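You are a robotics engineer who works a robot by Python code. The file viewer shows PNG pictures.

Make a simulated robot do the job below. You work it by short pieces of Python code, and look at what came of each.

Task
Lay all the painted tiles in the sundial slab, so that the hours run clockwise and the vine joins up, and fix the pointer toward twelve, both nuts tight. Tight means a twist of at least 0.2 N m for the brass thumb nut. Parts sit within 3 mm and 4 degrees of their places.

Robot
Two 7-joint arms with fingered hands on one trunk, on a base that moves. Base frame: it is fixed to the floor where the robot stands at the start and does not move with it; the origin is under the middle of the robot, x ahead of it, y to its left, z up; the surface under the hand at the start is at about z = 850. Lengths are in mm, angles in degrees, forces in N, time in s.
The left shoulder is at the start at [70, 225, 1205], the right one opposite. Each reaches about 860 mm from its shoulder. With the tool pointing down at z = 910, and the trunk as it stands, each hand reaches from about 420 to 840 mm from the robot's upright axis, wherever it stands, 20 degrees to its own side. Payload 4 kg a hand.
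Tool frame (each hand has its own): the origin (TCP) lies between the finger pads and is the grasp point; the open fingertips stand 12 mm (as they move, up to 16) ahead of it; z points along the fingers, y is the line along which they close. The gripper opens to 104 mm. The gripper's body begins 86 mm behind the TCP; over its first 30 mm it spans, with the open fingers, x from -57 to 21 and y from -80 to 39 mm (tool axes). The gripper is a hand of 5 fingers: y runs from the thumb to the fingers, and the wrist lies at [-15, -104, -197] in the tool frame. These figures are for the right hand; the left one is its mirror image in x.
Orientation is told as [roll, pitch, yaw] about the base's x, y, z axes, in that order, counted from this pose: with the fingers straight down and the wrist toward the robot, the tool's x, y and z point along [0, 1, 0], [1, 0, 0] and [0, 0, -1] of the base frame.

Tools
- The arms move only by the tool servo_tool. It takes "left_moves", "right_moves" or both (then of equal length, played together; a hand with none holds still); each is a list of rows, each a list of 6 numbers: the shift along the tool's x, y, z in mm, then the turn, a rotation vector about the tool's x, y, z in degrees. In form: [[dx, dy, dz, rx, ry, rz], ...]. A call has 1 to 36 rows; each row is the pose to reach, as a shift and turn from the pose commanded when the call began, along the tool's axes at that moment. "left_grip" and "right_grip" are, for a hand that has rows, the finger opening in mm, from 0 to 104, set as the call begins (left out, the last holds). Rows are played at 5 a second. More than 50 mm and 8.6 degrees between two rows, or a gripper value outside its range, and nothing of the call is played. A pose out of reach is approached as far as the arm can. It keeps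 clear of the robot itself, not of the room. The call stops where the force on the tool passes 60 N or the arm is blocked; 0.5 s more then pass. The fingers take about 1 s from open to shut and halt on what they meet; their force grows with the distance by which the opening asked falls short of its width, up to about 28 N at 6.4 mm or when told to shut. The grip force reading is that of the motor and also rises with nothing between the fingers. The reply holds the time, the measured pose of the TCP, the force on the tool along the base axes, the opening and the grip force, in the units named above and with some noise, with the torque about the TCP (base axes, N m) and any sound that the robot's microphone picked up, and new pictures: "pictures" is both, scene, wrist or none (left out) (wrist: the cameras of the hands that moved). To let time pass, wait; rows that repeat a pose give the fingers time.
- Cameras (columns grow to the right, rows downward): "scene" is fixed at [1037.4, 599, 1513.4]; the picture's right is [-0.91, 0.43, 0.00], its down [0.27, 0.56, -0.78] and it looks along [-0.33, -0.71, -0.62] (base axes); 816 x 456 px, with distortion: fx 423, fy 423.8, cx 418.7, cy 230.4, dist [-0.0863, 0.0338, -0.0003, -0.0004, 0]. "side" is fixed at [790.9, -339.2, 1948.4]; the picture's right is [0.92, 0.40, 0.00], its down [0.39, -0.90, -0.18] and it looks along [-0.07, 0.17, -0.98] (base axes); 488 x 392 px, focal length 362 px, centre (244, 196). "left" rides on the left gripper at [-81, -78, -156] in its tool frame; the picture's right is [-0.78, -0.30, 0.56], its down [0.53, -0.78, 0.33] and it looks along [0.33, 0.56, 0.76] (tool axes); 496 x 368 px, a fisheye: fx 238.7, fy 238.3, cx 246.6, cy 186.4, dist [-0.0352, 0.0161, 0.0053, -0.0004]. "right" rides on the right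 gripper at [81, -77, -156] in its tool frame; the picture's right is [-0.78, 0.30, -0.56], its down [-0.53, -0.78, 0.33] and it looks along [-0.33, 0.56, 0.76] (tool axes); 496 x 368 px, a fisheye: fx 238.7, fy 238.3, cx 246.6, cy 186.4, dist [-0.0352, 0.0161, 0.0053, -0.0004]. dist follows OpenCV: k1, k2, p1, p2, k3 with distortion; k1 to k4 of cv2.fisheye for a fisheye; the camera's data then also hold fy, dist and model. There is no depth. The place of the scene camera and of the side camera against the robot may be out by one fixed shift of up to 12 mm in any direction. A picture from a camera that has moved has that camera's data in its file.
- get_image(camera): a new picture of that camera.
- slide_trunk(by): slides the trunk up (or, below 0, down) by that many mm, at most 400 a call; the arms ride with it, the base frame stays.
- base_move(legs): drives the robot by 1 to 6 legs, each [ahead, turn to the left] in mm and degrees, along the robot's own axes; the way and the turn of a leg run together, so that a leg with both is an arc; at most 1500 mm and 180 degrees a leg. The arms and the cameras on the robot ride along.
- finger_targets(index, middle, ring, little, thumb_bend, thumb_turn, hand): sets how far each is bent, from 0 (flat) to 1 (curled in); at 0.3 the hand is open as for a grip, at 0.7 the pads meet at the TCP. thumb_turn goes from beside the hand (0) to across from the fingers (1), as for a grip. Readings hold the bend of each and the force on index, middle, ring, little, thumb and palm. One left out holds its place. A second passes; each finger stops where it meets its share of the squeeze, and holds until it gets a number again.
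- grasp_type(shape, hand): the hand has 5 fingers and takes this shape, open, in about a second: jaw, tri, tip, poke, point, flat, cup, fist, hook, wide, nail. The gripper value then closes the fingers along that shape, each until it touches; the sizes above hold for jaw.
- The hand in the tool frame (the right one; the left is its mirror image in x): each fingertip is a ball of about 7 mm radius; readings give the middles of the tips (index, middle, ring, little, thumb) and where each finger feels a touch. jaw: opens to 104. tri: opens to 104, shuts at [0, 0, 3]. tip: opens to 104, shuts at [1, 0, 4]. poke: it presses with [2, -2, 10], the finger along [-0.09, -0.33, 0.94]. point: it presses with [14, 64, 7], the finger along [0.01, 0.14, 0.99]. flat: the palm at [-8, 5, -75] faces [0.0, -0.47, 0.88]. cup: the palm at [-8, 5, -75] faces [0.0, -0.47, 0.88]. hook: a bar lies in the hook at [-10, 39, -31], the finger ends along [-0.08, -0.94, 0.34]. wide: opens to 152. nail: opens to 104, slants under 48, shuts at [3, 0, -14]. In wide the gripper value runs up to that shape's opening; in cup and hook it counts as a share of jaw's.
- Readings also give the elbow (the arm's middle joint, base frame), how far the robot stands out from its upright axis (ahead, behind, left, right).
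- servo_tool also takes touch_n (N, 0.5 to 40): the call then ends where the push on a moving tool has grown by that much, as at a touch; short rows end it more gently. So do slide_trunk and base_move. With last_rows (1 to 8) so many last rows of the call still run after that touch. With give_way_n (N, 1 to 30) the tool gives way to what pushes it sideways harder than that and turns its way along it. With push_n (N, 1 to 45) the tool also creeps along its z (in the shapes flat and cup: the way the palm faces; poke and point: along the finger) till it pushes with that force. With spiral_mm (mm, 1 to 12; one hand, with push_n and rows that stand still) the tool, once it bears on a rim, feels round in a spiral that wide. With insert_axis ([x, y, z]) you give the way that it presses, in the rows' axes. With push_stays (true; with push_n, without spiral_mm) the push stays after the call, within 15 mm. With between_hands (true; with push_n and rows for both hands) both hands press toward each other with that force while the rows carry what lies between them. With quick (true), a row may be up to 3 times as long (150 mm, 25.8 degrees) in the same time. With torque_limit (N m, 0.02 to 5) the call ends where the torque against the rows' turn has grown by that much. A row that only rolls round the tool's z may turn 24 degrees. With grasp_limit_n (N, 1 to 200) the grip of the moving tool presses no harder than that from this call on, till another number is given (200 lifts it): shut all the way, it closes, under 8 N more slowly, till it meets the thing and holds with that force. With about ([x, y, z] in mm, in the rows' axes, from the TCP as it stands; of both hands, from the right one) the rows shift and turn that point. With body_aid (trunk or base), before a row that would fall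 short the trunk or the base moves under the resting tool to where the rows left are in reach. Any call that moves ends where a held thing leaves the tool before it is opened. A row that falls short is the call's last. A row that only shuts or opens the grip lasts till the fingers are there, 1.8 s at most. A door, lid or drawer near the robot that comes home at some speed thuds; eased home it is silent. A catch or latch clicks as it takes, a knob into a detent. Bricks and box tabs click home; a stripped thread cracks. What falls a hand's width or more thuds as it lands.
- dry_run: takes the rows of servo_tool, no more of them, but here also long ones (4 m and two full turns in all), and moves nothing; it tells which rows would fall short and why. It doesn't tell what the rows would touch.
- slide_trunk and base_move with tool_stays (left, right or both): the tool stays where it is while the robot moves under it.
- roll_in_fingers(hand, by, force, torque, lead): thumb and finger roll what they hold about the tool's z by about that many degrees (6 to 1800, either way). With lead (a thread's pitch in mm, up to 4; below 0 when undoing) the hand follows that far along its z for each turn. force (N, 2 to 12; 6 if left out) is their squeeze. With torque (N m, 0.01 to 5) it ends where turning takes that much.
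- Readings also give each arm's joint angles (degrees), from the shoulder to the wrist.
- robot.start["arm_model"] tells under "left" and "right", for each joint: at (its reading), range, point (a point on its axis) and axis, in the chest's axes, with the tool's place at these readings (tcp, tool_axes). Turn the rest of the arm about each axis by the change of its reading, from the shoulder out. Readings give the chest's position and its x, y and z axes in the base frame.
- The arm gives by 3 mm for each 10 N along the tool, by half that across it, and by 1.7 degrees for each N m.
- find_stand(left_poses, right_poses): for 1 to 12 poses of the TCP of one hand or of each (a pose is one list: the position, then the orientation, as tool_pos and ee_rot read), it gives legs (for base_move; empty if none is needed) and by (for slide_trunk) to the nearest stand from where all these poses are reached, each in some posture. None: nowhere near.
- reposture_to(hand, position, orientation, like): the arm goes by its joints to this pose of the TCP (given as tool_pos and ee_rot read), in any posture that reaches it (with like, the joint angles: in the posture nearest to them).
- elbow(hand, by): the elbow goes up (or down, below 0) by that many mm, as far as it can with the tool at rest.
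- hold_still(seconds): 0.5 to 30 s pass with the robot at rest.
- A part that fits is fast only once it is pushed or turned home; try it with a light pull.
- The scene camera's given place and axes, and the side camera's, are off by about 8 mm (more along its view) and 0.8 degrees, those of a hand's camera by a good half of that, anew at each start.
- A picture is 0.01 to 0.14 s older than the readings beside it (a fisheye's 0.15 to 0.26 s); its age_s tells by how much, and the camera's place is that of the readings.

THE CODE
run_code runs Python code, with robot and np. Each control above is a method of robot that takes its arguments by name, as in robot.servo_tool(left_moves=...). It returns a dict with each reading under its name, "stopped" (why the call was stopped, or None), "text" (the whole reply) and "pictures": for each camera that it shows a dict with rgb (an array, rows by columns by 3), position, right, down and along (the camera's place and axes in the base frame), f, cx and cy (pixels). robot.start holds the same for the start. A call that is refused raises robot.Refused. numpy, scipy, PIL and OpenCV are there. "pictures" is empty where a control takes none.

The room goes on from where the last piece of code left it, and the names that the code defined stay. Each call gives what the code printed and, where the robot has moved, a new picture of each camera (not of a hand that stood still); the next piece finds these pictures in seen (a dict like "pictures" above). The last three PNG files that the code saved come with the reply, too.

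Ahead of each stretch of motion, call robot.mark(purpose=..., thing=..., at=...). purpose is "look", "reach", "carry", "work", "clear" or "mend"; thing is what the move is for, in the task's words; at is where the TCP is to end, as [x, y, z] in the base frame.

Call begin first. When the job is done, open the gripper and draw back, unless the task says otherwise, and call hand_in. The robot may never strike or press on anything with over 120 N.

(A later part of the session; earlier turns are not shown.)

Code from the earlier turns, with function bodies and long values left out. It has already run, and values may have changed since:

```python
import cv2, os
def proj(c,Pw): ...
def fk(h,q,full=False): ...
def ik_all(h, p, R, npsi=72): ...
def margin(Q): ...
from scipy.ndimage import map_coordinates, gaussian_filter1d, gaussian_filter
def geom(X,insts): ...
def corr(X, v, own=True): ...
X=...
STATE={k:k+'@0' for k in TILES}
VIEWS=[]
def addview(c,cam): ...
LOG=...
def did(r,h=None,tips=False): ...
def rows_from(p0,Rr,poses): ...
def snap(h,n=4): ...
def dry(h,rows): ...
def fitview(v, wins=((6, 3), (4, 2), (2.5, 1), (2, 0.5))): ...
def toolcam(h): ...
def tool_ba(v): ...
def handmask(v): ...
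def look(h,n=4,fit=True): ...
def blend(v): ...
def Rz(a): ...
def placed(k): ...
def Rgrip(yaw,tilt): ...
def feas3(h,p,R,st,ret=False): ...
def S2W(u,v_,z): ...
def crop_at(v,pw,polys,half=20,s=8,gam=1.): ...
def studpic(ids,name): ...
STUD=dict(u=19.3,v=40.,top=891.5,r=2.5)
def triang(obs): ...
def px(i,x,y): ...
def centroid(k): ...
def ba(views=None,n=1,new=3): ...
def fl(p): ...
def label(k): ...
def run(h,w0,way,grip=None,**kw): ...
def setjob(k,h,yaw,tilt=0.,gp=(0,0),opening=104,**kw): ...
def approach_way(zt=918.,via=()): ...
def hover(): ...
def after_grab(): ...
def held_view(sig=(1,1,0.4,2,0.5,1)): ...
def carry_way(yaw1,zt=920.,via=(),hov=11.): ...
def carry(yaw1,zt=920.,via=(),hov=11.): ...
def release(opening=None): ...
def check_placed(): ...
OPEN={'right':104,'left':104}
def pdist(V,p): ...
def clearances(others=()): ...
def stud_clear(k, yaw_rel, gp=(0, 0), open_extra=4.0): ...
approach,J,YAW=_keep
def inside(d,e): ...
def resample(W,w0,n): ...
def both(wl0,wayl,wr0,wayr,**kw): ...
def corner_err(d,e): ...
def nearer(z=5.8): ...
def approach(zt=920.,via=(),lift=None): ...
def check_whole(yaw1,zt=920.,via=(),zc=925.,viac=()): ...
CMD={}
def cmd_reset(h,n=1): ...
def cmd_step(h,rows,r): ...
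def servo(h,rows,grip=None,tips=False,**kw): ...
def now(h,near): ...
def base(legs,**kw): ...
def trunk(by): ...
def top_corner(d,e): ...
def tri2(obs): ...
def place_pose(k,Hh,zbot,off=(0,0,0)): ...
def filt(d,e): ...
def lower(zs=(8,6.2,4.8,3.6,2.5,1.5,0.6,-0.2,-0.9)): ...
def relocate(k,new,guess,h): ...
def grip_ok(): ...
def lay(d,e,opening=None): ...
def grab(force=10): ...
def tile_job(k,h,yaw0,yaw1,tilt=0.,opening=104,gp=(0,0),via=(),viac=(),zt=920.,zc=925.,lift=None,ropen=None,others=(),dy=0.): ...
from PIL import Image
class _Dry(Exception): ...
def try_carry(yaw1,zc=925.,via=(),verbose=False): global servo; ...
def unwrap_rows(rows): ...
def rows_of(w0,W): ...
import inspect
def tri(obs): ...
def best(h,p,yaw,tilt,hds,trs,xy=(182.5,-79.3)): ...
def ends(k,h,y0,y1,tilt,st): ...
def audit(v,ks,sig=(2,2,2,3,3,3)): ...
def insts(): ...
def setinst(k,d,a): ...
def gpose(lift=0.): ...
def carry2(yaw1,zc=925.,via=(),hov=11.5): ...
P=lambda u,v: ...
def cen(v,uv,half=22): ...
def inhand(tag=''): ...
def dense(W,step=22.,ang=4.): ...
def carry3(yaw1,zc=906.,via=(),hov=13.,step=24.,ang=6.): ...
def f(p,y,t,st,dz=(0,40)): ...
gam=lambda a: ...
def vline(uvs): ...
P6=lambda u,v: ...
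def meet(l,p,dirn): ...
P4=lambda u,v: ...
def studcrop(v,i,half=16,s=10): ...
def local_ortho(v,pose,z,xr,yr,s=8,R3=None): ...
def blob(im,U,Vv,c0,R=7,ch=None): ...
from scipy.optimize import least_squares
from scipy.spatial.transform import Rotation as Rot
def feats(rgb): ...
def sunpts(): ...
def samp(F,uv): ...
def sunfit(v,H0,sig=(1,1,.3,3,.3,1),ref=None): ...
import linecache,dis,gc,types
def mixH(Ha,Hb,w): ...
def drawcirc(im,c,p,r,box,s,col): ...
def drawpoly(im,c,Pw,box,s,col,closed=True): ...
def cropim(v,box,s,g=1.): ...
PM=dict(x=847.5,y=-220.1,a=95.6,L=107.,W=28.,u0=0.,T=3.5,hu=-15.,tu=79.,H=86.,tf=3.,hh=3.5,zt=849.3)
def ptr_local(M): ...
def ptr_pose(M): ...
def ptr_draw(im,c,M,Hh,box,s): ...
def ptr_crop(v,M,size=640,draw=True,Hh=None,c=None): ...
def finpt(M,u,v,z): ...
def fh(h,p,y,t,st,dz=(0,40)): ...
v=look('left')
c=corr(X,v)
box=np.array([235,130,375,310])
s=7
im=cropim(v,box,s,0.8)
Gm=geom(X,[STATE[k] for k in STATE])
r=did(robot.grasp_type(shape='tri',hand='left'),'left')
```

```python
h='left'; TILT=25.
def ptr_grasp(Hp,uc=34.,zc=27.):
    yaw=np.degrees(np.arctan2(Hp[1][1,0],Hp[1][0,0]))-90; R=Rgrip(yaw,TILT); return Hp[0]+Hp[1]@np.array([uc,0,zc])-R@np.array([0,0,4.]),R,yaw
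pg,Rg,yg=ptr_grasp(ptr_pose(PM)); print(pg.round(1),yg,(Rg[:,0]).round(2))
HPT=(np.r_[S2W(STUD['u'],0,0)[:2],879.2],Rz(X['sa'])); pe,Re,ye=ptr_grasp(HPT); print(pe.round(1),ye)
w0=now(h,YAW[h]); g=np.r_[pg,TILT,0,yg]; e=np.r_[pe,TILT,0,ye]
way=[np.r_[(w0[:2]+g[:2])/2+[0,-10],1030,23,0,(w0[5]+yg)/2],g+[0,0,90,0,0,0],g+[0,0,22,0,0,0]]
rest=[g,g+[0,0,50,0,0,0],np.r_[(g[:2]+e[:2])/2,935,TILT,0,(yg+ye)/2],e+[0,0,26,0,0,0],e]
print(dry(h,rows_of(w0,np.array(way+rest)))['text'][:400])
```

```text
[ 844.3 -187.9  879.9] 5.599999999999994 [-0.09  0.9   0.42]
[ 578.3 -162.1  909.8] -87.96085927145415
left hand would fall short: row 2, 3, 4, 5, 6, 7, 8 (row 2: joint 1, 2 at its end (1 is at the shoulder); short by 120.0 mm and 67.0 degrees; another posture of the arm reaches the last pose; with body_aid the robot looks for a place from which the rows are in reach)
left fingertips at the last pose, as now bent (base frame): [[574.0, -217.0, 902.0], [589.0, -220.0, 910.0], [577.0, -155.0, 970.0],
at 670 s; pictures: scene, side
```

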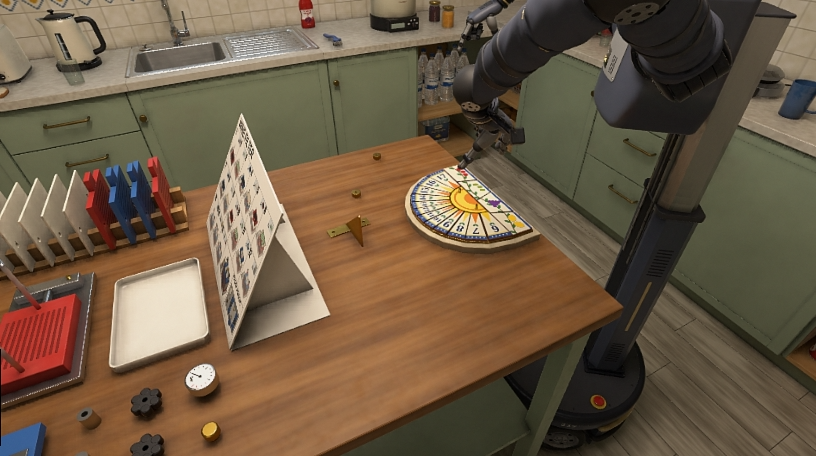

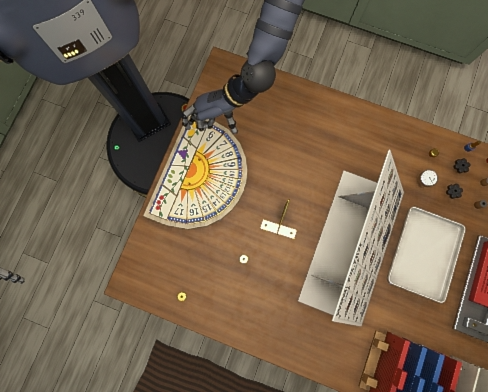

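```python
AM=robot.start['arm_model']['left']
AM=robot.start['arm_model']
rr=LOG[-1]; q0=np.array(rr['left_joint angles']); bx,by,bh=rr['robot x, y, heading']; Cp=np.array([bx,by,1205+100.]); Rb=Rz(bh)
def fkw(h,q):
    P_,Rt,pts,_=fk(h,q,True); return Rb@P_+Cp,Rb@Rt,pts@Rb.T+Cp
p_,R_,pts=fkw('left',q0); print(p_.round(),rr['left_tool_pos'],pts[3].round(),rr['left_elbow'])
def route(pt,yaw,tilt,qlike):
    Q,E=ik_all('left',Rb.T@(np.array(pt,float)-Cp),Rb.T@Rgrip(yaw,tilt),72); m=margin(Q); i=np.argmin(np.abs(Q-qlike).sum(1)+1000*(m<10)); q1=Q[i]; print('target q',q1.round(),'margin',m[i].round())
    for s in np.linspace(0,1,9):
        p_,R_,pts=fkw('left',q0+(q1-q0)*s); print('  %.2f tcp'%s,p_.round(),'wrist',pts[5].round(),'elbow',pts[3].round(),'cam',(p_+R_@[-81,-78,-156]).round(),'z',R_[:,2].round(2))
    return q1
qa=route((800,-170,1010),0,25,np.array([60,35,-85,80,20,-70,100]))
Q,E=ik_all('left',Rb.T@(np.array(rr['left_tool_pos'])-Cp),Rb.T@Rgrip(-165.2,21.5),24)
for qq,ee in zip(Q,E):
    if margin(qq[None])[0]>0: print(qq.round(),(Rb@ee+Cp).round(),margin(qq[None]).round())
```

```text
[ 578.  -72. 1061.] [580.7, -70.2, 1064.5] [ 655.  250. 1447.] [657.0, 252.0, 1451.7]
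target q [  81.   23.  -95.   78.   46. -103.   82.] margin 12.0
  0.00 tcp [ 578.  -72. 1061.] wrist [ 666.   11. 1249.] elbow [ 655.  250. 1447.] cam [ 621.   76. 1176.] z [ 0.08 -0.35 -0.93]
  0.12 tcp [ 735.  -59. 1102.] wrist [ 724.   93. 1265.] elbow [ 620.  335. 1430.] cam [ 660.  100. 1179.] z [ 0.42 -0.38 -0.82]
  0.25 tcp [ 857.   10. 1119.] wrist [ 754.  162. 1246.] elbow [ 591.  392. 1377.] cam [ 701.  110. 1168.] z [ 0.6  -0.25 -0.76]
  0.38 tcp [ 923.   76. 1081.] wrist [ 768.  188. 1197.] elbow [ 580.  412. 1302.] cam [ 742.  100. 1141.] z [ 0.58 -0.13 -0.81]
  0.50 tcp [ 936.   83. 1004.] wrist [ 776.  156. 1142.] elbow [ 591.  390. 1229.] cam [ 775.   55. 1105.] z [ 0.41 -0.08 -0.91]
  0.62 tcp [912.  24. 935.] wrist [ 779.   74. 1107.] elbow [ 620.  332. 1178.] cam [ 791.  -28. 1075.] z [ 0.19 -0.07 -0.98]
  0.75 tcp [868. -63. 910.] wrist [ 768.  -36. 1108.] elbow [ 655.  248. 1163.] cam [ 783. -134. 1067.] z [-0.01  0.   -1.  ]
  0.88 tcp [ 825. -133.  936.] wrist [ 739. -147. 1142.] elbow [ 682.  155. 1190.] cam [ 754. -235. 1082.] z [-0.08  0.18 -0.98]
  1.00 tcp [ 800. -170. 1010.] wrist [ 695. -240. 1195.] elbow [ 686.   65. 1253.] cam [ 722. -309. 1117.] z [-0.    0.42 -0.91]
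[  21.   32.   -8.  125.   90. -110.  -80.] [ 570.  227. 1051.] [5.]
[ 25.  45. -18. 125.  96. -96. -81.] [ 600.  273. 1097.] [19.]
[ 33.  57. -32. 125. 103. -83. -83.] [ 626.  305. 1155.] [19.]
[ 52.  66. -57. 125. 110. -70. -87.] [ 645.  321. 1222.] [19.]
[ 86.  69. -95. 125. 119. -57. -93.] [ 657.  321. 1293.] [19.]
[ 116.   64. -131.  125.  131.  -46. -103.] [ 661.  304. 1362.] [16.]
[ 21.  32.  -8. 125. -90. 110. 100.] [ 570.  227. 1051.] [5.]
[ 25.  45. -18. 125. -84.  96.  99.] [ 600.  273. 1097.] [19.]
[ 33.  57. -32. 125. -77.  83.  97.] [ 626.  305. 1155.] [19.]
[ 52.  66. -57. 125. -70.  70.  93.] [ 645.  321. 1222.] [19.]
[ 86.  69. -95. 125. -61.  57.  87.] [ 657.  321. 1293.] [19.]
[ 116.   64. -131.  125.  -49.   46.   77.] [ 661.  304. 1362.] [16.]
[ -64.  116.   49.  125.  131.  -46. -103.] [ 661.  304. 1362.] [2.]
[ -49.  126.   28.  125.  150.  -37. -119.] [ 657.  271. 1426.] [14.]
[-64. 116.  49. 125. -49.  46.  77.] [ 661.  304. 1362.] [2.]
[-49. 126.  28. 125. -30.  37.  61.] [ 657.  271. 1426.] [17.]
[-41. 138.  15. 125.  -6.  33.  38.] [ 644.  225. 1479.] [9.]
at 670 s; pictures: none, as the robot has not moved
```

```python
import itertools,time
res_=[]; S_=np.linspace(0,1,9); goal=pg+[0,0,90]; t_0=time.time()
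for x,y,z,yaw,tilt in itertools.product((680,750,820),(-170,-90,0),(1040,1110),(-80,-50,-20,5),(25,)):
    Q,E=ik_all('left',Rb.T@(np.array([x,y,z],float)-Cp),Rb.T@Rgrip(yaw,tilt),18)
    if len(Q)==0: continue
    m=margin(Q)
    for qq,mm in zip(Q,m):
        if mm<12 or qq[5]>-15 or qq[1]>85 or qq[0]<0: continue
        T_=np.array([fkw('left',q0+(qq-q0)*s)[0] for s in S_]); Ln=np.linalg.norm(np.diff(T_,axis=0),axis=1).sum()+np.linalg.norm(T_[-1]-goal)
        if T_[:,2].min()>995 and T_[:,0].max()<880: res_.append((round(Ln),round(T_[:,2].min()),round(T_[:,0].max()),(x,y,z,yaw,tilt),qq.round().tolist(),round(mm)))
for q_ in sorted(res_)[:10]: print(q_)
print(len(res_),time.time()-t_0,np.linalg.norm(goal-np.array(rr['left_tool_pos'])))
```

```text
(543, 1040, 800, (750, -90, 1040, -80, 25), [99.0, 64.0, -116.0, 123.0, 41.0, -47.0, 29.0], 21)
(564, 1037, 843, (820, -90, 1040, -80, 25), [101.0, 63.0, -118.0, 110.0, 52.0, -38.0, 16.0], 29)
(595, 1029, 825, (750, -90, 1040, -50, 25), [90.0, 54.0, -106.0, 123.0, 36.0, -77.0, 58.0], 21)
(597, 1061, 809, (750, -90, 1110, -80, 25), [113.0, 65.0, -119.0, 125.0, 56.0, -50.0, 23.0], 19)
(598, 1029, 783, (750, -170, 1040, -80, 25), [111.0, 43.0, -132.0, 114.0, 41.0, -41.0, 48.0], 15)
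(598, 1037, 827, (750, -170, 1040, -80, 25), [90.0, 51.0, -105.0, 114.0, 43.0, -53.0, 30.0], 30)
(602, 1013, 820, (820, -170, 1040, -80, 25), [111.0, 42.0, -134.0, 101.0, 51.0, -31.0, 35.0], 13)
(605, 1040, 805, (750, 0, 1040, -80, 25), [26.0, 81.0, -39.0, 130.0, 48.0, -49.0, 4.0], 14)
(606, 1040, 834, (750, -90, 1040, -80, 25), [58.0, 65.0, -69.0, 123.0, 43.0, -59.0, 12.0], 21)
(609, 1023, 859, (820, -90, 1040, -50, 25), [93.0, 55.0, -109.0, 111.0, 40.0, -66.0, 50.0], 33)
84 0.7749292850494385 303.83879093711823
at 670 s; pictures: none, as the robot has not moved
```

```python
qa=route((750,-100,1040),-55,25,np.array([90,54,-106,123,36,-72,55]))
robot.mark(purpose='reach',thing='pointer',at=fl(pg))
r=did(robot.reposture_to(hand='left',position=[750,-100,1040],orientation=[25,0,-55],like=[float(x) for x in qa]),'left'); print(r['left_joint angles'])
cmd_reset('left'); YAW['left']=-55.
w0=now(h,YAW[h]); way=[g+[-6,6,92,0,0,-3],g+[0,0,22,0,0,0]]
print(dry(h,rows_of(w0,np.array(way+rest)))['text'][:300])
```

```text
target q [  91.   54. -106.  122.   36.  -73.   54.] margin 22.0
  0.00 tcp [ 578.  -72. 1061.] wrist [ 666.   11. 1249.] elbow [ 655.  250. 1447.] cam [ 621.   76. 1176.] z [ 0.08 -0.35 -0.93]
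  0.12 tcp [ 678.  -59. 1095.] wrist [ 696.   80. 1269.] elbow [ 619.  322. 1449.] cam [ 635.  106. 1183.] z [ 0.35 -0.4  -0.85]
  0.25 tcp [ 756.  -27. 1120.] wrist [ 704.  135. 1265.] elbow [ 587.  378. 1419.] cam [ 643.  117. 1179.] z [ 0.52 -0.36 -0.77]
  0.38 tcp [ 804.    2. 1120.] wrist [ 703.  159. 1243.] elbow [ 571.  411. 1369.] cam [ 649.  106. 1166.] z [ 0.59 -0.28 -0.76]
  0.50 tcp [ 823.    5. 1096.] wrist [ 698.  147. 1215.] elbow [ 575.  415. 1313.] cam [ 652.   72. 1153.] z [ 0.55 -0.23 -0.8 ]
  0.62 tcp [ 816.  -24. 1064.] wrist [ 690.  106. 1196.] elbow [ 598.  393. 1268.] cam [ 647.   21. 1146.] z [ 0.46 -0.19 -0.87]
  0.75 tcp [ 791.  -68. 1041.] wrist [ 676.   48. 1194.] elbow [ 632.  351. 1248.] cam [ 632.  -37. 1145.] z [ 0.35 -0.13 -0.93]
  0.88 tcp [ 762. -100. 1031.] wrist [ 656.   -9. 1206.] elbow [ 667.  297. 1258.] cam [ 609.  -87. 1147.] z [ 0.3   0.02 -0.96]
  1.00 tcp [ 750. -100. 1040.] wrist [ 633.  -54. 1225.] elbow [ 691.  241. 1301.] cam [ 591. -116. 1147.] z [ 0.35  0.24 -0.91]
t=675.0 left pos [749.9, -101.1, 1039.8] rot [25.1, 0.1, -54.8] F [-0.4, 0.4, 0.2] gap 103.1 ff [0.0, 0.0, 0.0, 0.1, 0.1, 0.0] | stopped: None
[85.6, 54.0, -101.2, 121.9, 35.1, -74.7, 52.3]
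every row is in reach
left fingertips at the last pose, as now bent (base frame): [[574.0, -216.0, 903.0], [590.0, -219.0, 911.0], [577.0, -154.0, 971.0], [584.0, -152.0, 982.0], [577.0, -101.0, 908.0]]
at 675 s; pictures: scene, left, side
```

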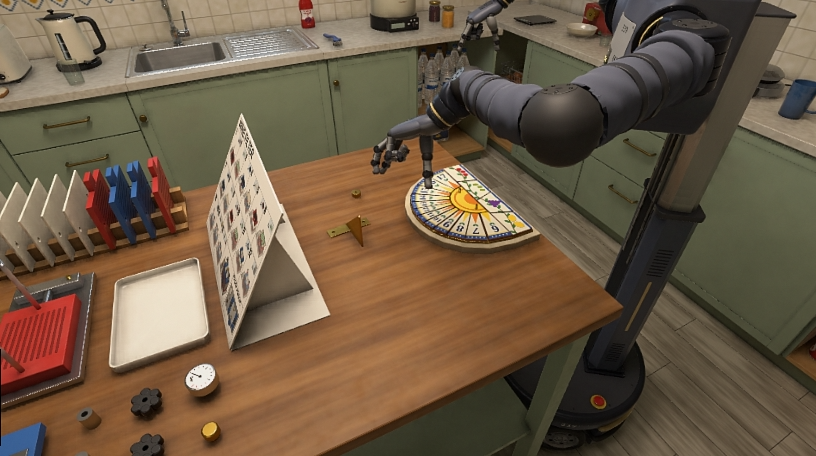

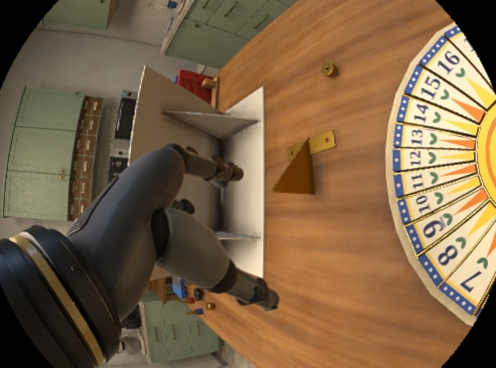

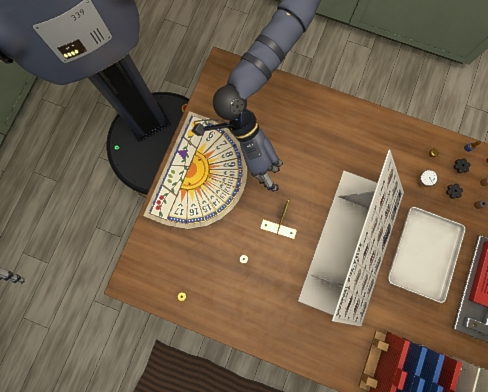

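```python
PM.setdefault('rh',3.4); PM.setdefault('tp',1.5)
def ptr_edges(M):
    a_,b_,T_,t_=M['W']/2,M['L']/2,M['T'],M['tf']/2
    pl=np.array([[M['u0']+su*a_,sv*b_,z] for z in (0,T_) for su,sv in ((1,1),(1,-1),(-1,-1),(-1,1))])
    fn=np.array([[u,s*t_,z] for s in (1,-1) for u,z in ((M['hu'],M['hh']),(M['tu'],M['H']),(M['tu'],0),(M['hu'],0))])
    EE=[(0,1),(1,2),(2,3),(3,0),(4,5),(5,6),(6,7),(7,4),(0,4),(1,5),(2,6),(3,7)]
    P_=[];D_=[];K_=[]
    for kind,V_ in enumerate((pl,fn)):
        for n_,(i,j) in enumerate(EE):
            ref_=[108,28][0] if False else None
            N=NPT[kind][n_]
            for t in (np.arange(N)+.5)/max(N,1)*0.9+0.05: P_.append(V_[i]*(1-t)+V_[j]*t); D_.append((V_[j]-V_[i])/max(np.linalg.norm(V_[j]-V_[i]),1e-6)); K_.append(kind)
    for sv in (1,-1):
        for th in np.arange(14)/14*2*np.pi: P_.append([M['rh']*np.cos(th),sv*40+M['rh']*np.sin(th),T_]); D_.append([-np.sin(th),np.cos(th),0]); K_.append(2)
    return np.array(P_),np.array(D_),np.array(K_),pl,fn
NPT=[[36,10,36,10,36,10,36,10,0,0,0,0],[30,22,24,0,30,22,24,0,0,0,0,0]]
def ptr_measure(v,c,M,Hh,win=2.5,hm=None,top_only=False):
    P_,D_,K_,pl,fn=ptr_edges(M); w=lambda Q:Q@Hh[1].T+Hh[0]; uv=proj(c,w(P_)); tg=proj(c,w(P_+0.3*D_))-uv; tg/=np.linalg.norm(tg,axis=1)[:,None]; nr=np.c_[tg[:,1],-tg[:,0]]
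    S=4; Ms=[]
    for V_ in (pl,fn):
        Q=np.vstack([np.linspace(V_[i],V_[j],6) for i in range(8) for j in range(i)]); m=np.zeros((368*S,496*S),np.uint8); q_=proj(c,w(Q))
        for tri_ in ((0,1,2,3),(4,5,6,7),(0,1,5,4),(1,2,6,5),(2,3,7,6),(3,0,4,7)):
            Qf=np.vstack([np.linspace(V_[tri_[i]],V_[tri_[(i+1)%4]],10) for i in range(4)]); cv2.fillPoly(m,[((proj(c,w(Qf))+.5)*S-.5).round().astype(np.int32)],1)
        Ms.append(m)
    Uu=Ms[0]|Ms[1]; at=lambda m,q_:m[np.clip(((q_[:,1]+.5)*S).astype(int),0,368*S-1),np.clip(((q_[:,0]+.5)*S).astype(int),0,496*S-1)]>0
    sil=(at(Uu,uv+0.45*nr)!=at(Uu,uv-0.45*nr))&(at(Uu,uv+3*nr)!=at(Uu,uv-3*nr))&(K_<2)
    hol=(K_==2)&~at(cv2.dilate(Ms[1],np.ones((17,17),np.uint8)),uv)
    ok=(sil|hol)&(uv[:,0]>4)&(uv[:,0]<491)&(uv[:,1]>4)&(uv[:,1]<363)&(np.hypot(uv[:,0]-246,uv[:,1]-186)<255)
    if hm is not None: ok&=~hm[np.clip(uv[:,1].round().astype(int),0,367),np.clip(uv[:,0].round().astype(int),0,495)]
    idx=np.where(ok)[0]; ss=np.arange(-win-1,win+1.01,.25); Gd=uv[idx,None,None]+ss[None,:,None,None]*nr[idx,None,None]+np.array([-.7,0,.7])[None,None,:,None]*tg[idx,None,None]
    lin_=(np.clip(np.asarray(v['rgb'],np.float32),0,255)/255)**2.2
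    pr=samp(lin_.astype(np.float32),Gd).mean(2); pr=pr/pr.mean((1,2),keepdims=True); g_=np.linalg.norm(gaussian_filter1d(pr,2.,axis=1,order=1),axis=2)[:,4:-4]; k=g_.argmax(1); good=(k>0)&(k<g_.shape[1]-1)&(g_.max(1)>0.015)
    k=np.clip(k,1,g_.shape[1]-2); r_=np.arange(len(k)); a1,b1,c1=g_[r_,k-1],g_[r_,k],g_[r_,k+1]; off=ss[4:-4][k]+.25*.5*(a1-c1)/(a1-2*b1+c1-1e-9)
    idx=idx[good]; return idx,uv[idx]+off[good,None]*nr[idx],nr[idx]
def Hmove(H0,x): return (H0[0]+H0[1]@x[:3],H0[1]@Rot.from_rotvec(np.radians(x[3:6])).as_matrix())
def ptr_res(c,M,Hh,ob):
    P_=ptr_edges(M)[0][ob[0]]; return ((proj(c,P_@Hh[1].T+Hh[0])-ob[1])*ob[2]).sum(1)
def ptr_fit(v,c,M,H0,sig,hm=None,wins=(4,2.5,1.5),quiet=False):
    x=np.zeros(6)
    for wn in wins:
        ob=ptr_measure(v,c,M,Hmove(H0,x),wn,hm)
        fun=lambda x:np.r_[(lambda r:r/np.sqrt(1+(r/.5)**2)**.5)(ptr_res(c,M,Hmove(H0,x),ob))/0.7,x/np.array(sig)]
        x=least_squares(fun,x).x
    r_=ptr_res(c,M,Hmove(H0,x),ob)
    if not quiet: print('   pointer fit',v['id'],x.round(2),'n',len(r_),'median px %.2f'%np.median(abs(r_)))
    return Hmove(H0,x),ob
v=look('left'); ids=[55,54,78,79,100,101,58,72,13,v['id']]
cams={j:corr(X,VIEWS[j]) for j in ids}; hms={j:(np.asarray(VIEWS[j].get('hmask'))==0 if False else None) for j in ids}
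print(type(VIEWS[100].get('hmask')),VIEWS[100].get('mask').dtype if VIEWS[100].get('mask') is not None else None, VIEWS[100]['mask'][250,100],VIEWS[100]['mask'][100,300])
```

```text
view 132 [ 0.99  2.97 -0.49  0.53 -0.15 -0.11] (753, 0.32)
<class 'NoneType'> bool True False
at 678 s; pictures: none, as the robot has not moved
```

```python
def hmask_of(v):
    m=v.get('mask'); return cv2.dilate(m.astype(np.uint8),np.ones((5,5),np.uint8))>0 if m is not None else None
Hs={j:ptr_pose(PM) for j in ids}; keys=['L','W','u0','T','hu','tu','H','tf','rh']; sigs=np.array([2,1,1,.5,2,2,2,1,.4]); M0=dict(PM)
for it in range(3):
    obs={}
    for j in ids: Hs[j],obs[j]=ptr_fit(VIEWS[j],cams[j],PM,Hs[j] if it else ptr_pose(PM),(1.5,1.5,1,.5,.5,.6) if it==0 else (.7,.7,.5,.2,.2,.3),hmask_of(VIEWS[j]),wins=(3,2) if it==0 else (1.5,),quiet=it>0)
    def fun(z):
        M=dict(PM); M.update({k:M0[k]+z[i] for i,k in enumerate(keys)}); o=[z[:9]/sigs]
        for n_,j in enumerate(ids):
            x=z[9+6*n_:15+6*n_]; r_=ptr_res(cams[j],M,Hmove(ptr_pose(PM),x),obs[j]); o+=[r_/np.sqrt(1+(r_/.5)**2)**.5/0.7,x/np.array([1.5,1.5,1,.4,.4,.5])]
        return np.concatenate(o)
    z=least_squares(fun,np.r_[[PM[k]-M0[k] for k in keys],np.zeros(6*len(ids))]).x
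    PM.update({k:M0[k]+z[i] for i,k in enumerate(keys)}); Hs={j:Hmove(ptr_pose(PM),z[9+6*n_:15+6*n_]) for n_,j in enumerate(ids)}
print({k:round(float(PM[k]),2) for k in PM}); print(z[9:].reshape(-1,6).round(2))
Image.fromarray(np.vstack([np.hstack([ptr_crop(VIEWS[j],PM,620,Hh=Hs[j]) for j in js]) for js in ((55,78,100),(101,58,ids[-1]))])).save('/tmp/p.png')
```

```text
pointer fit 55 [ 0.92  0.1  -0.48  0.61  0.12  0.41] n 138 median px 0.37
   pointer fit 54 [ 1.02  0.47 -0.02  2.04 -0.24  0.09] n 156 median px 0.46
   pointer fit 78 [-0.09 -0.53 -1.77  2.01  0.05  0.1 ] n 155 median px 0.54
   pointer fit 79 [ 0.68  0.58 -0.1   2.23 -0.37  0.27] n 128 median px 0.42
   pointer fit 100 [-0.55 -0.2  -1.33  0.62 -0.34  0.4 ] n 130 median px 0.54
   pointer fit 101 [-0.15  0.3  -0.94 -0.03  0.06  0.33] n 116 median px 0.24
   pointer fit 58 [ 0.23  1.73  0.69  0.96 -0.11  0.48] n 185 median px 0.29
   pointer fit 72 [0.25 0.72 1.24 1.4  0.16 0.2 ] n 171 median px 0.28
   pointer fit 13 [ 0.56  0.78 -0.16  0.31  0.09  0.12] n 130 median px 0.23
   pointer fit 132 [-0.71  0.05  0.63  1.14  0.07 -0.16] n 138 median px 0.56
{'x': 847.5, 'y': -220.1, 'a': 95.6, 'L': 105.33, 'W': 27.04, 'u0': -0.27, 'T': 1.35, 'hu': -15.54, 'tu': 80.34, 'H': 89.47, 'tf': 5.4, 'hh': 1.5, 'zt': 849.3, 'rh': 3.91, 'tp': 1.5}
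[[ 0.34 -0.5   0.06 -0.02  0.23  0.56]
 [ 0.22 -0.44 -0.3   0.08  0.27  0.46]
 [-0.1  -0.23 -0.08  0.04  0.3   0.57]
 [-0.06 -0.16  0.01  0.17  0.38  0.49]
 [-0.11 -0.45 -0.24  0.04  0.29  0.5 ]
 [ 0.02 -0.39  0.62 -0.08  0.21 -0.4 ]
 [ 0.07  0.01  0.89  0.23  0.51  0.55]
 [ 0.17  0.19  1.26  0.14  0.45  0.12]
 [ 0.08  1.63  1.13  0.11  0.23  0.31]
 [-1.26 -0.83  0.43 -0.11  0.71  0.03]]
at 678 s; pictures: p.png
```

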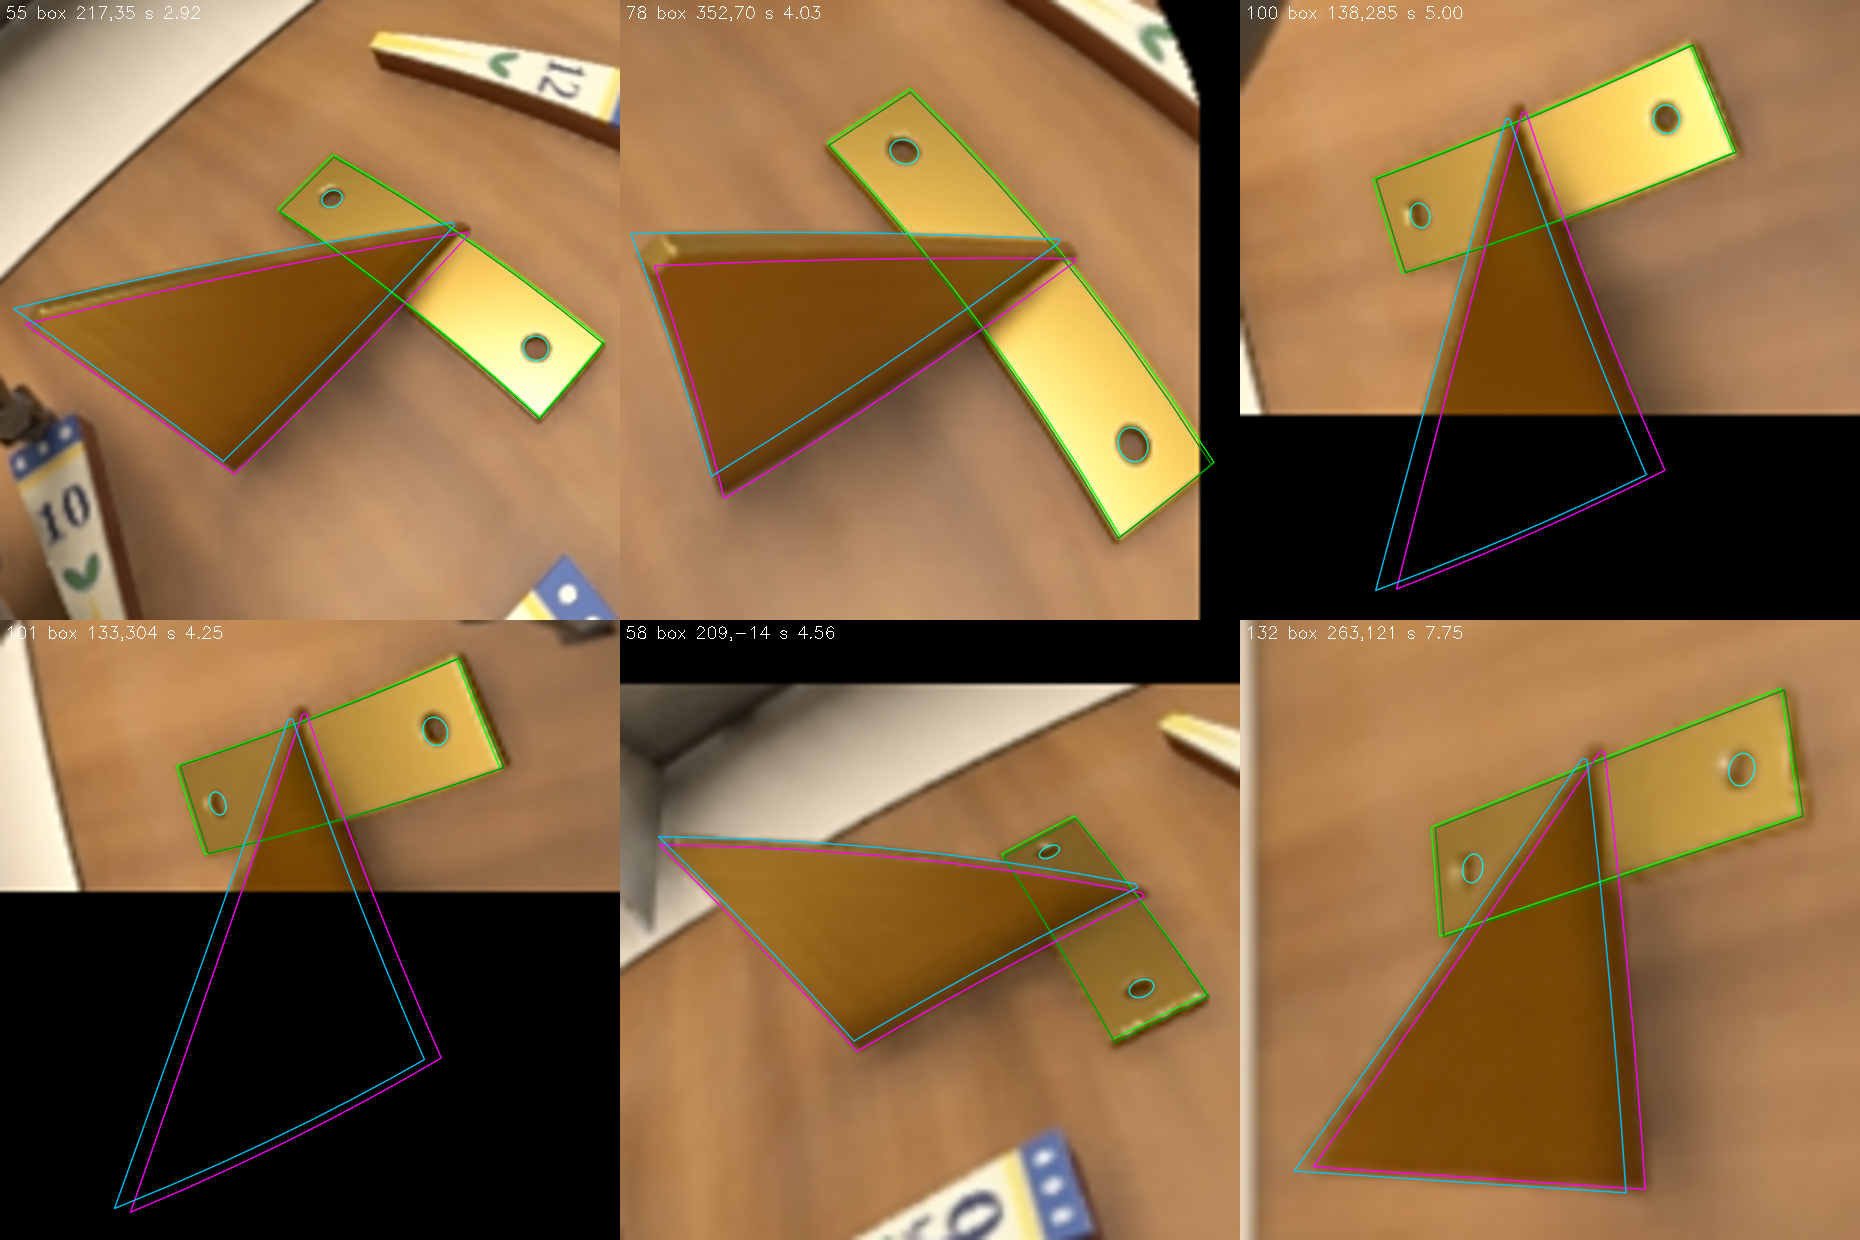

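```python
NPT[0]=[0,0,0,0,36,10,36,10,0,0,0,0]
_s=''.join(linecache.getlines(ptr_measure.__code__.co_filename)); j0=_s.index('def ptr_measure'); j1=_s.index('def Hmove')
exec(_s[j0:j1].replace("&(K_<2)","&(K_==1)").replace("hol=(K_==2)&","hol=(K_!=1)&"))
PM.update(x=847.9,y=-220.0,a=96.1,T=3.,L=106.,W=27.); keys=['L','W','u0','hu','tu','H','tf','rh']; sigs=np.array([2,1,1,2,2,2,1,.4]); M0=dict(PM); ids=[55,54,78,79,100,101,132]; nk=len(keys)
Hs={j:ptr_pose(PM) for j in ids}
for it in range(3):
    obs={}
    for j in ids: Hs[j],obs[j]=ptr_fit(VIEWS[j],cams[j],PM,Hs[j],(1.5,1.5,1,.3,.3,.5) if it==0 else (.7,.7,.5,.2,.2,.3),hmask_of(VIEWS[j]),wins=(3,2) if it==0 else (1.5,),quiet=True)
    def fun(z):
        M=dict(PM); M.update({k:M0[k]+z[i] for i,k in enumerate(keys)}); o=[z[:nk]/sigs]
        for n_,j in enumerate(ids):
            x=z[nk+6*n_:nk+6+6*n_]; r_=ptr_res(cams[j],M,Hmove(ptr_pose(PM),x),obs[j]); o+=[r_/np.sqrt(1+(r_/.5)**2)**.5/0.7,x/np.array([1.5,1.5,1,.3,.3,.5])]
        return np.concatenate(o)
    z=least_squares(fun,np.r_[[PM[k]-M0[k] for k in keys],np.zeros(6*len(ids))]).x
    PM.update({k:M0[k]+z[i] for i,k in enumerate(keys)}); Hs={j:Hmove(ptr_pose(PM),z[nk+6*n_:nk+6+6*n_]) for n_,j in enumerate(ids)}
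print({k:round(float(PM[k]),2) for k in PM}); print(z[nk:].reshape(-1,6).round(2))
Vp=PM['L']*PM['W']*3; Vf=(PM['tu']-PM['hu'])*PM['H']/2*PM['tf']; print('COM',Vf*(PM['hu']+(PM['tu']-PM['hu'])*2/3)/(Vp+Vf),(Vp*1.5+Vf*PM['H']/3)/(Vp+Vf),(Vp+Vf)*8.5e-3,'g')
pg,Rg,yg=ptr_grasp(ptr_pose(PM),35.,28.); g=np.r_[pg,TILT,0,yg]
w0=now(h,YAW[h]); way=[g+[-6,6,92,0,0,-3],g+[0,0,22,0,0,0]]
robot.mark(purpose='reach',thing='pointer',at=fl(pg))
run(h,w0,way,42,rnd=50); YAW[h]=yg; OPEN[h]=42; print(LOG[-1]['left_fingertips'])
v=look('left'); Hh,ob=ptr_fit(v,corr(X,v),PM,ptr_pose(PM),(2,2,1,.5,.5,1),hmask_of(v))
Image.fromarray(ptr_crop(v,PM,1000,Hh=Hh)).save('/tmp/p.png')
```

```text
{'x': 847.9, 'y': -220.0, 'a': 96.1, 'L': 105.14, 'W': 27.1, 'u0': 0.04, 'T': 3.0, 'hu': -17.32, 'tu': 80.06, 'H': 91.3, 'tf': 3.97, 'hh': 1.5, 'zt': 849.3, 'rh': 3.95, 'tp': 1.5}
[[ 0.62  0.53 -0.39  0.06  0.23  0.02]
 [ 0.48  0.53 -0.68  0.25  0.27 -0.03]
 [ 0.36  0.49 -0.76  0.23  0.26  0.07]
 [ 0.47  0.64 -0.7   0.26  0.31 -0.01]
 [-0.06  0.91 -0.49 -0.04  0.04  0.08]
 [-0.    1.23 -0.11 -0.15  0.04 -0.44]
 [-0.49  0.74  0.2  -0.14  0.47 -0.25]]
COM 32.072909118341165 20.99421529490752 222.75448731488314 g
t=681.2 left pos [844.8, -187.3, 903.1] rot [24.9, 0.0, 5.8] F [0.4, 0.1, -0.3] gap 42.9 ff [0.1, 0.1, 0.0, 0.0, 0.0, 0.0] | stopped: None
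   rows 14 q [70.1, 9.7, -95.1, 44.7, 40.7, -87.5, 78.8] elbow [642.3, 4.4, 1196.5]
[[-9.1, 27.6, 4.2], [9.5, 28.3, 3.9], [24.8, -7.2, -54.9], [36.2, -8.2, -62.0], [-0.7, -28.5, 3.0]]
view 133 [0. 0. 0. 0. 0. 0.] (0, 0)
   pointer fit 133 [ 0.01  0.38  0.22 -0.06  0.    0.15] n 141 median px 0.21
at 682 s; pictures: scene, left, side, p.png
```

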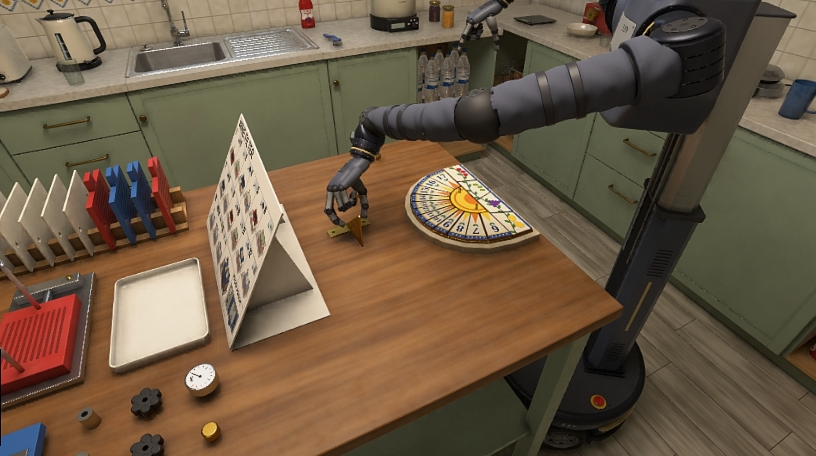

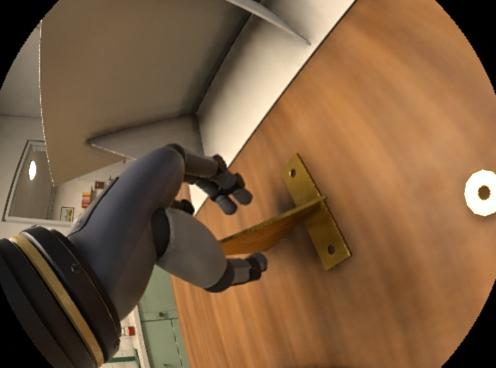

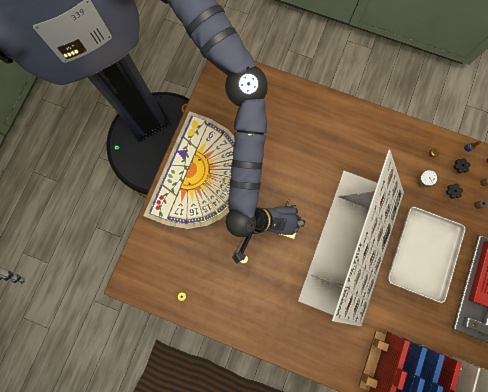

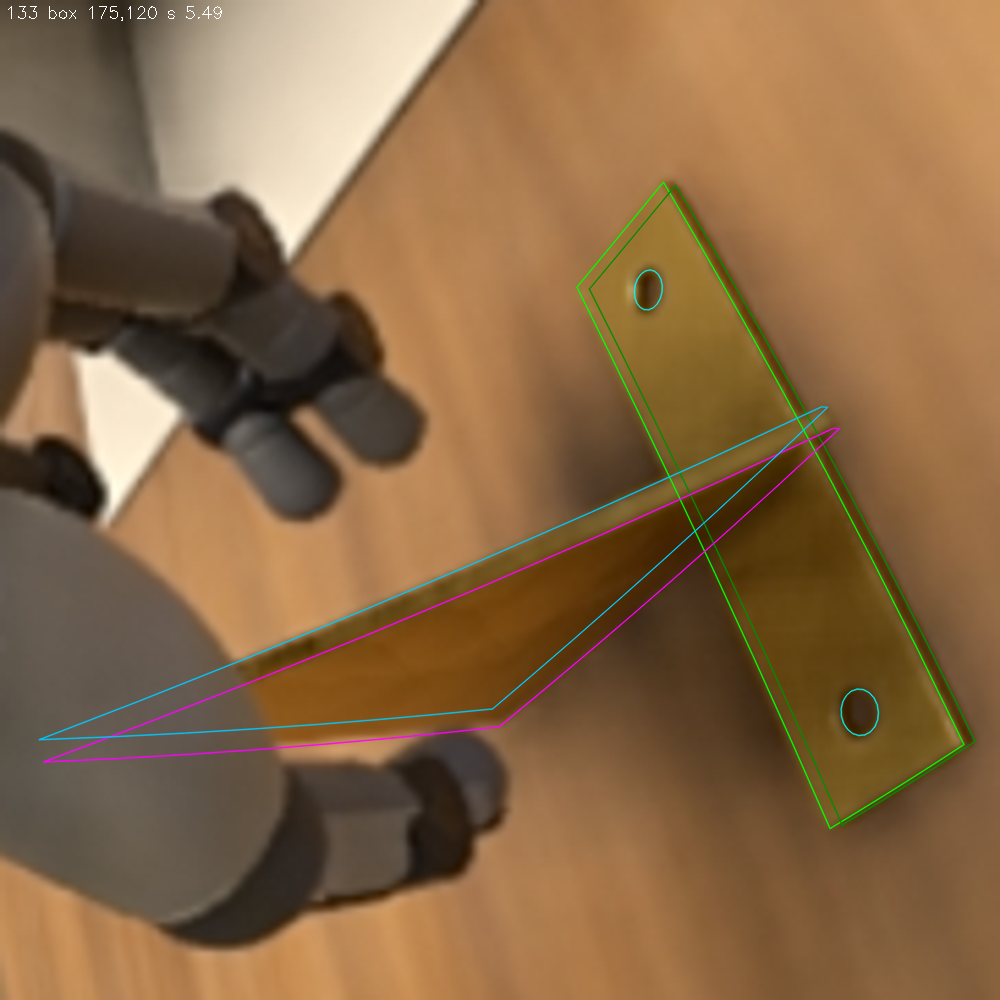

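```python
pg,Rg,yg=ptr_grasp(Hh,35.,28.); p,R=tool_ba(v); p=p+0.3*(CMD[h][0]-p)
r=servo(h,rows_from(p,R,[(pg+[0,0,z],Rg) for z in (16,9,4,1,0)]))
r=servo(h,[[0,0,0,0,0,0]]*3,grip=0,grasp_limit_n=18); print(r['left_fingertips'],r.get('left_touch'))
assert r['left_finger forces'][4]>8
def ptr_held(H0,sig=(1.5,1.5,1.5,2,2,2),fit=True):
    v=addview(snap(h,4),h) if False else None
    return v
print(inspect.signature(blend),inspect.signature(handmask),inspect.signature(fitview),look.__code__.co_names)
v1=look(h); p,R=tool_ba(v1); H0=(R.T@(Hh[0]-p),R.T@Hh[1]); TC=toolcam(h)
Hin,ob=ptr_fit(v1,TC,PM,H0,(2,2,2,1.5,1.5,1.5),hmask_of(v1)); print(Hin[0].round(2))
robot.mark(purpose='carry',thing='pointer',at=fl(pe))
w0=now(h,YAW[h]); r=servo(h,rows_of(w0,np.array([w0+[0,0,z,0,0,0] for z in (3,8)])))
for i in range(2):
    v2=look(h); Hin,ob=ptr_fit(v2,TC,PM,Hin,(2,2,2,2,2,2),hmask_of(v2)); print(Hin[0].round(2))
Image.fromarray(ptr_crop(v2,PM,1000,Hh=Hin,c=TC)).save('/tmp/p.png')
```

```text
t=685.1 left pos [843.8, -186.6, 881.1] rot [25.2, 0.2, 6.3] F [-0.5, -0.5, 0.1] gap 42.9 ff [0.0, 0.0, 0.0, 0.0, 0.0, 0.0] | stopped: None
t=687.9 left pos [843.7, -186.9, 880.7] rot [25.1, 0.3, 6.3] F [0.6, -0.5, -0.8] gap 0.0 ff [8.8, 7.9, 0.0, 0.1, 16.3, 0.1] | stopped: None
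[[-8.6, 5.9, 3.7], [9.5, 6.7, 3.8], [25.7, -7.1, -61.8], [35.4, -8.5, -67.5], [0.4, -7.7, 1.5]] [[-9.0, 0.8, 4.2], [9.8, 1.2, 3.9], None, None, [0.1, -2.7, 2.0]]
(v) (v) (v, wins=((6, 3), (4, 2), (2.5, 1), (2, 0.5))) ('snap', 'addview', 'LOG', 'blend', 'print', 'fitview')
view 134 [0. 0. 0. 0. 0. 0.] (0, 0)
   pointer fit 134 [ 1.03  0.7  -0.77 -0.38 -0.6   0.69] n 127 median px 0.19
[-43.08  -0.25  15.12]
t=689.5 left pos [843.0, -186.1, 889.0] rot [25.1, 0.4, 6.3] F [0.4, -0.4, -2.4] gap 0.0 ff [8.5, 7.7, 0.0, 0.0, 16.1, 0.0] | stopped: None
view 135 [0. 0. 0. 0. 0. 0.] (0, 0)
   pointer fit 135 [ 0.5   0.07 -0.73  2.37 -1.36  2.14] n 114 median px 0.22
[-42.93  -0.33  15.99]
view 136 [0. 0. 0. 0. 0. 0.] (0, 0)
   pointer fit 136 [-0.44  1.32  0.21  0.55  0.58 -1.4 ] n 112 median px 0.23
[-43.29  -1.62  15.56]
at 692 s; pictures: scene, left, side, p.png
```

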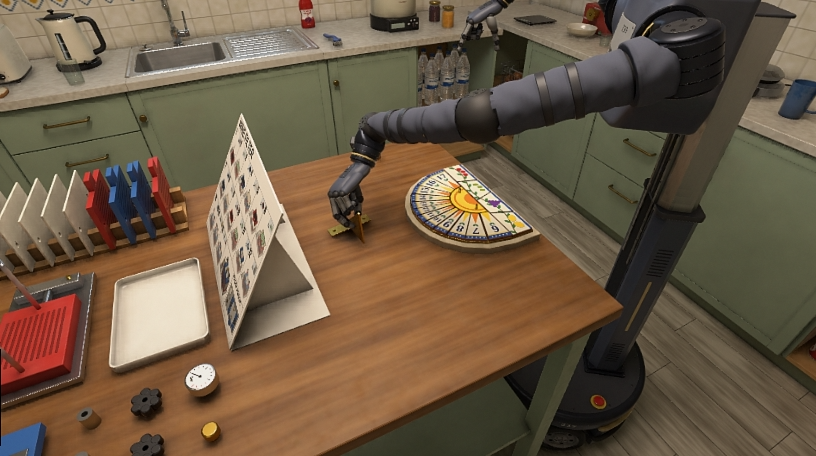

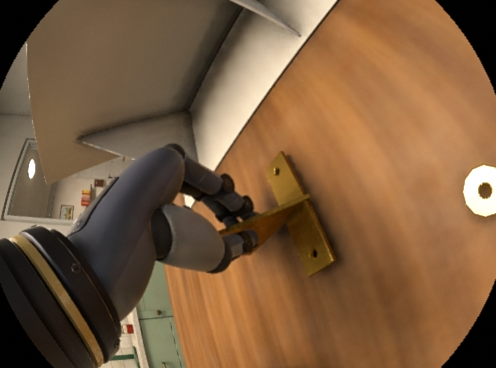

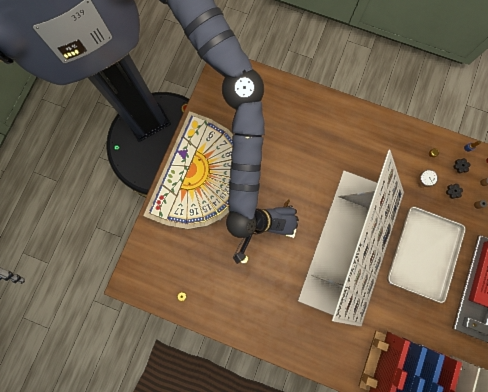

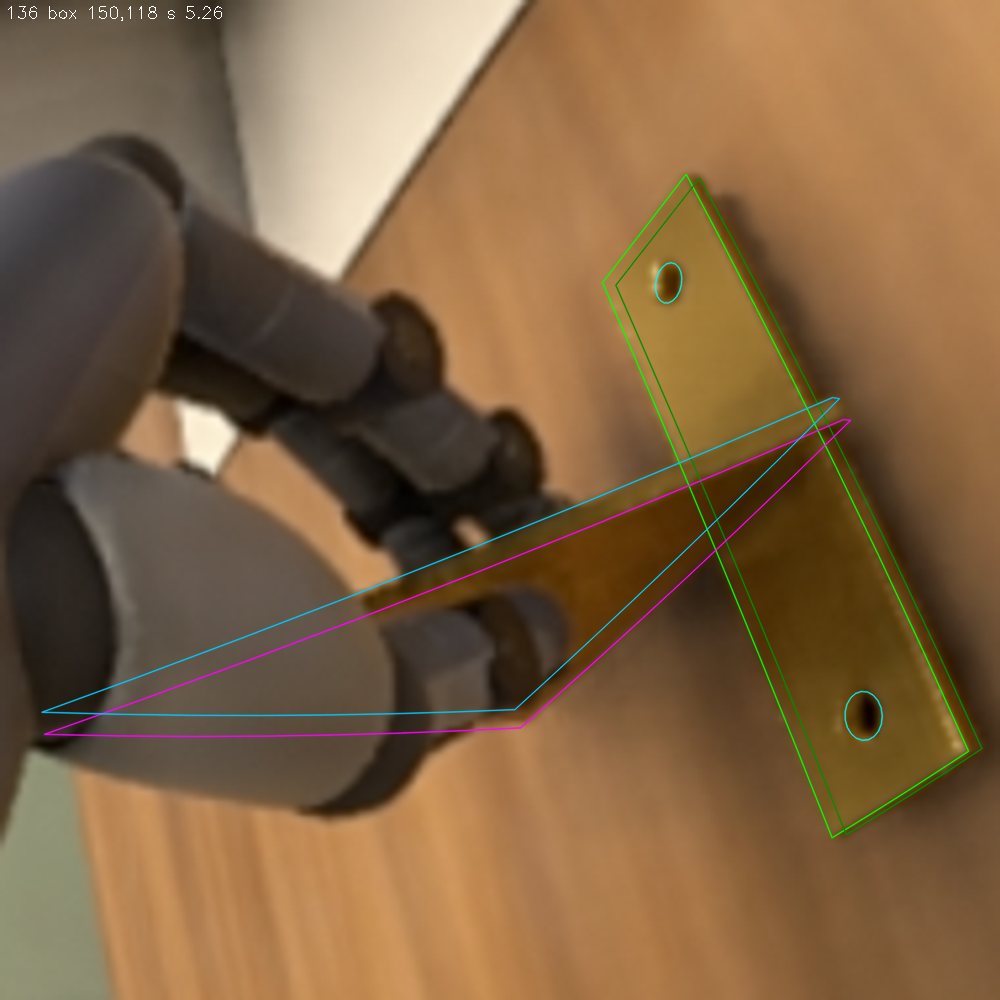

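```python
def ptr_world(v,Hi): p,R=tool_ba(v); return p+R@Hi[0],R@Hi[1]
def ptr_rel(v,Hi,Href):
    t,R=ptr_world(v,Hi); d=Href[1].T@(t-Href[0]); e=np.degrees(Rot.from_matrix(Href[1].T@R).as_rotvec()); return d,e
for i in range(4):
    v2=look(h); Hin,ob=ptr_fit(v2,TC,PM,Hin,(3,3,3,4,4,4),hmask_of(v2),wins=(3,2,1.5,1.5)); d,e_=ptr_rel(v2,Hin,ptr_pose(PM)); print(Hin[0].round(2),'rel',d.round(2),e_.round(2))
r=robot.hold_still(seconds=0.5); print(r['t'],r['left_fingertips'],r['left_touch'],r['left_finger forces'],r['left_mean force'])
Image.fromarray(np.hstack([ptr_crop(VIEWS[j],PM,640,Hh=Hin,c=TC,draw=False) for j in (134,135,v2['id'])])).save('/tmp/p.png')
```

```text
view 137 [0. 0. 0. 0. 0. 0.] (0, 0)
   pointer fit 137 [-0.19  0.08  0.24  0.07  0.15  0.02] n 110 median px 0.23
[-43.38  -1.69  15.26] rel [1.6  3.17 7.24] [ 2.71 -1.2   1.69]
view 138 [0. 0. 0. 0. 0. 0.] (0, 0)
   pointer fit 138 [ 0.08 -0.03 -0.1  -0.07 -0.02 -0.01] n 112 median px 0.23
[-43.34  -1.67  15.39] rel [1.68 3.15 7.13] [ 2.64 -1.22  1.67]
view 139 [0. 0. 0. 0. 0. 0.] (0, 0)
   pointer fit 139 [-0.03  0.04  0.08  0.06 -0.03 -0.03] n 113 median px 0.23
[-43.34  -1.71  15.3 ] rel [1.65 3.19 7.22] [ 2.71 -1.25  1.64]
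view 140 [0. 0. 0. 0. 0. 0.] (0, 0)
   pointer fit 140 [ 0.03 -0.03 -0.07 -0.03  0.03  0.03] n 113 median px 0.24
[-43.34  -1.68  15.38] rel [1.68 3.16 7.14] [ 2.67 -1.22  1.67]
704.7 [[-8.9, 5.3, 4.0], [9.4, 5.9, 4.3], [25.2, -4.8, -66.1], [37.1, -4.6, -70.1], [-0.7, -7.6, 2.9]] [[-8.8, 0.5, 3.9], [9.5, 0.8, 2.7], None, None, [0.6, -3.4, 2.7]] [8.7, 8.1, 0.0, 0.0, 16.8, 0.1] [0.05, 0.21, -2.56]
at 705 s; pictures: scene, side, p.png
```

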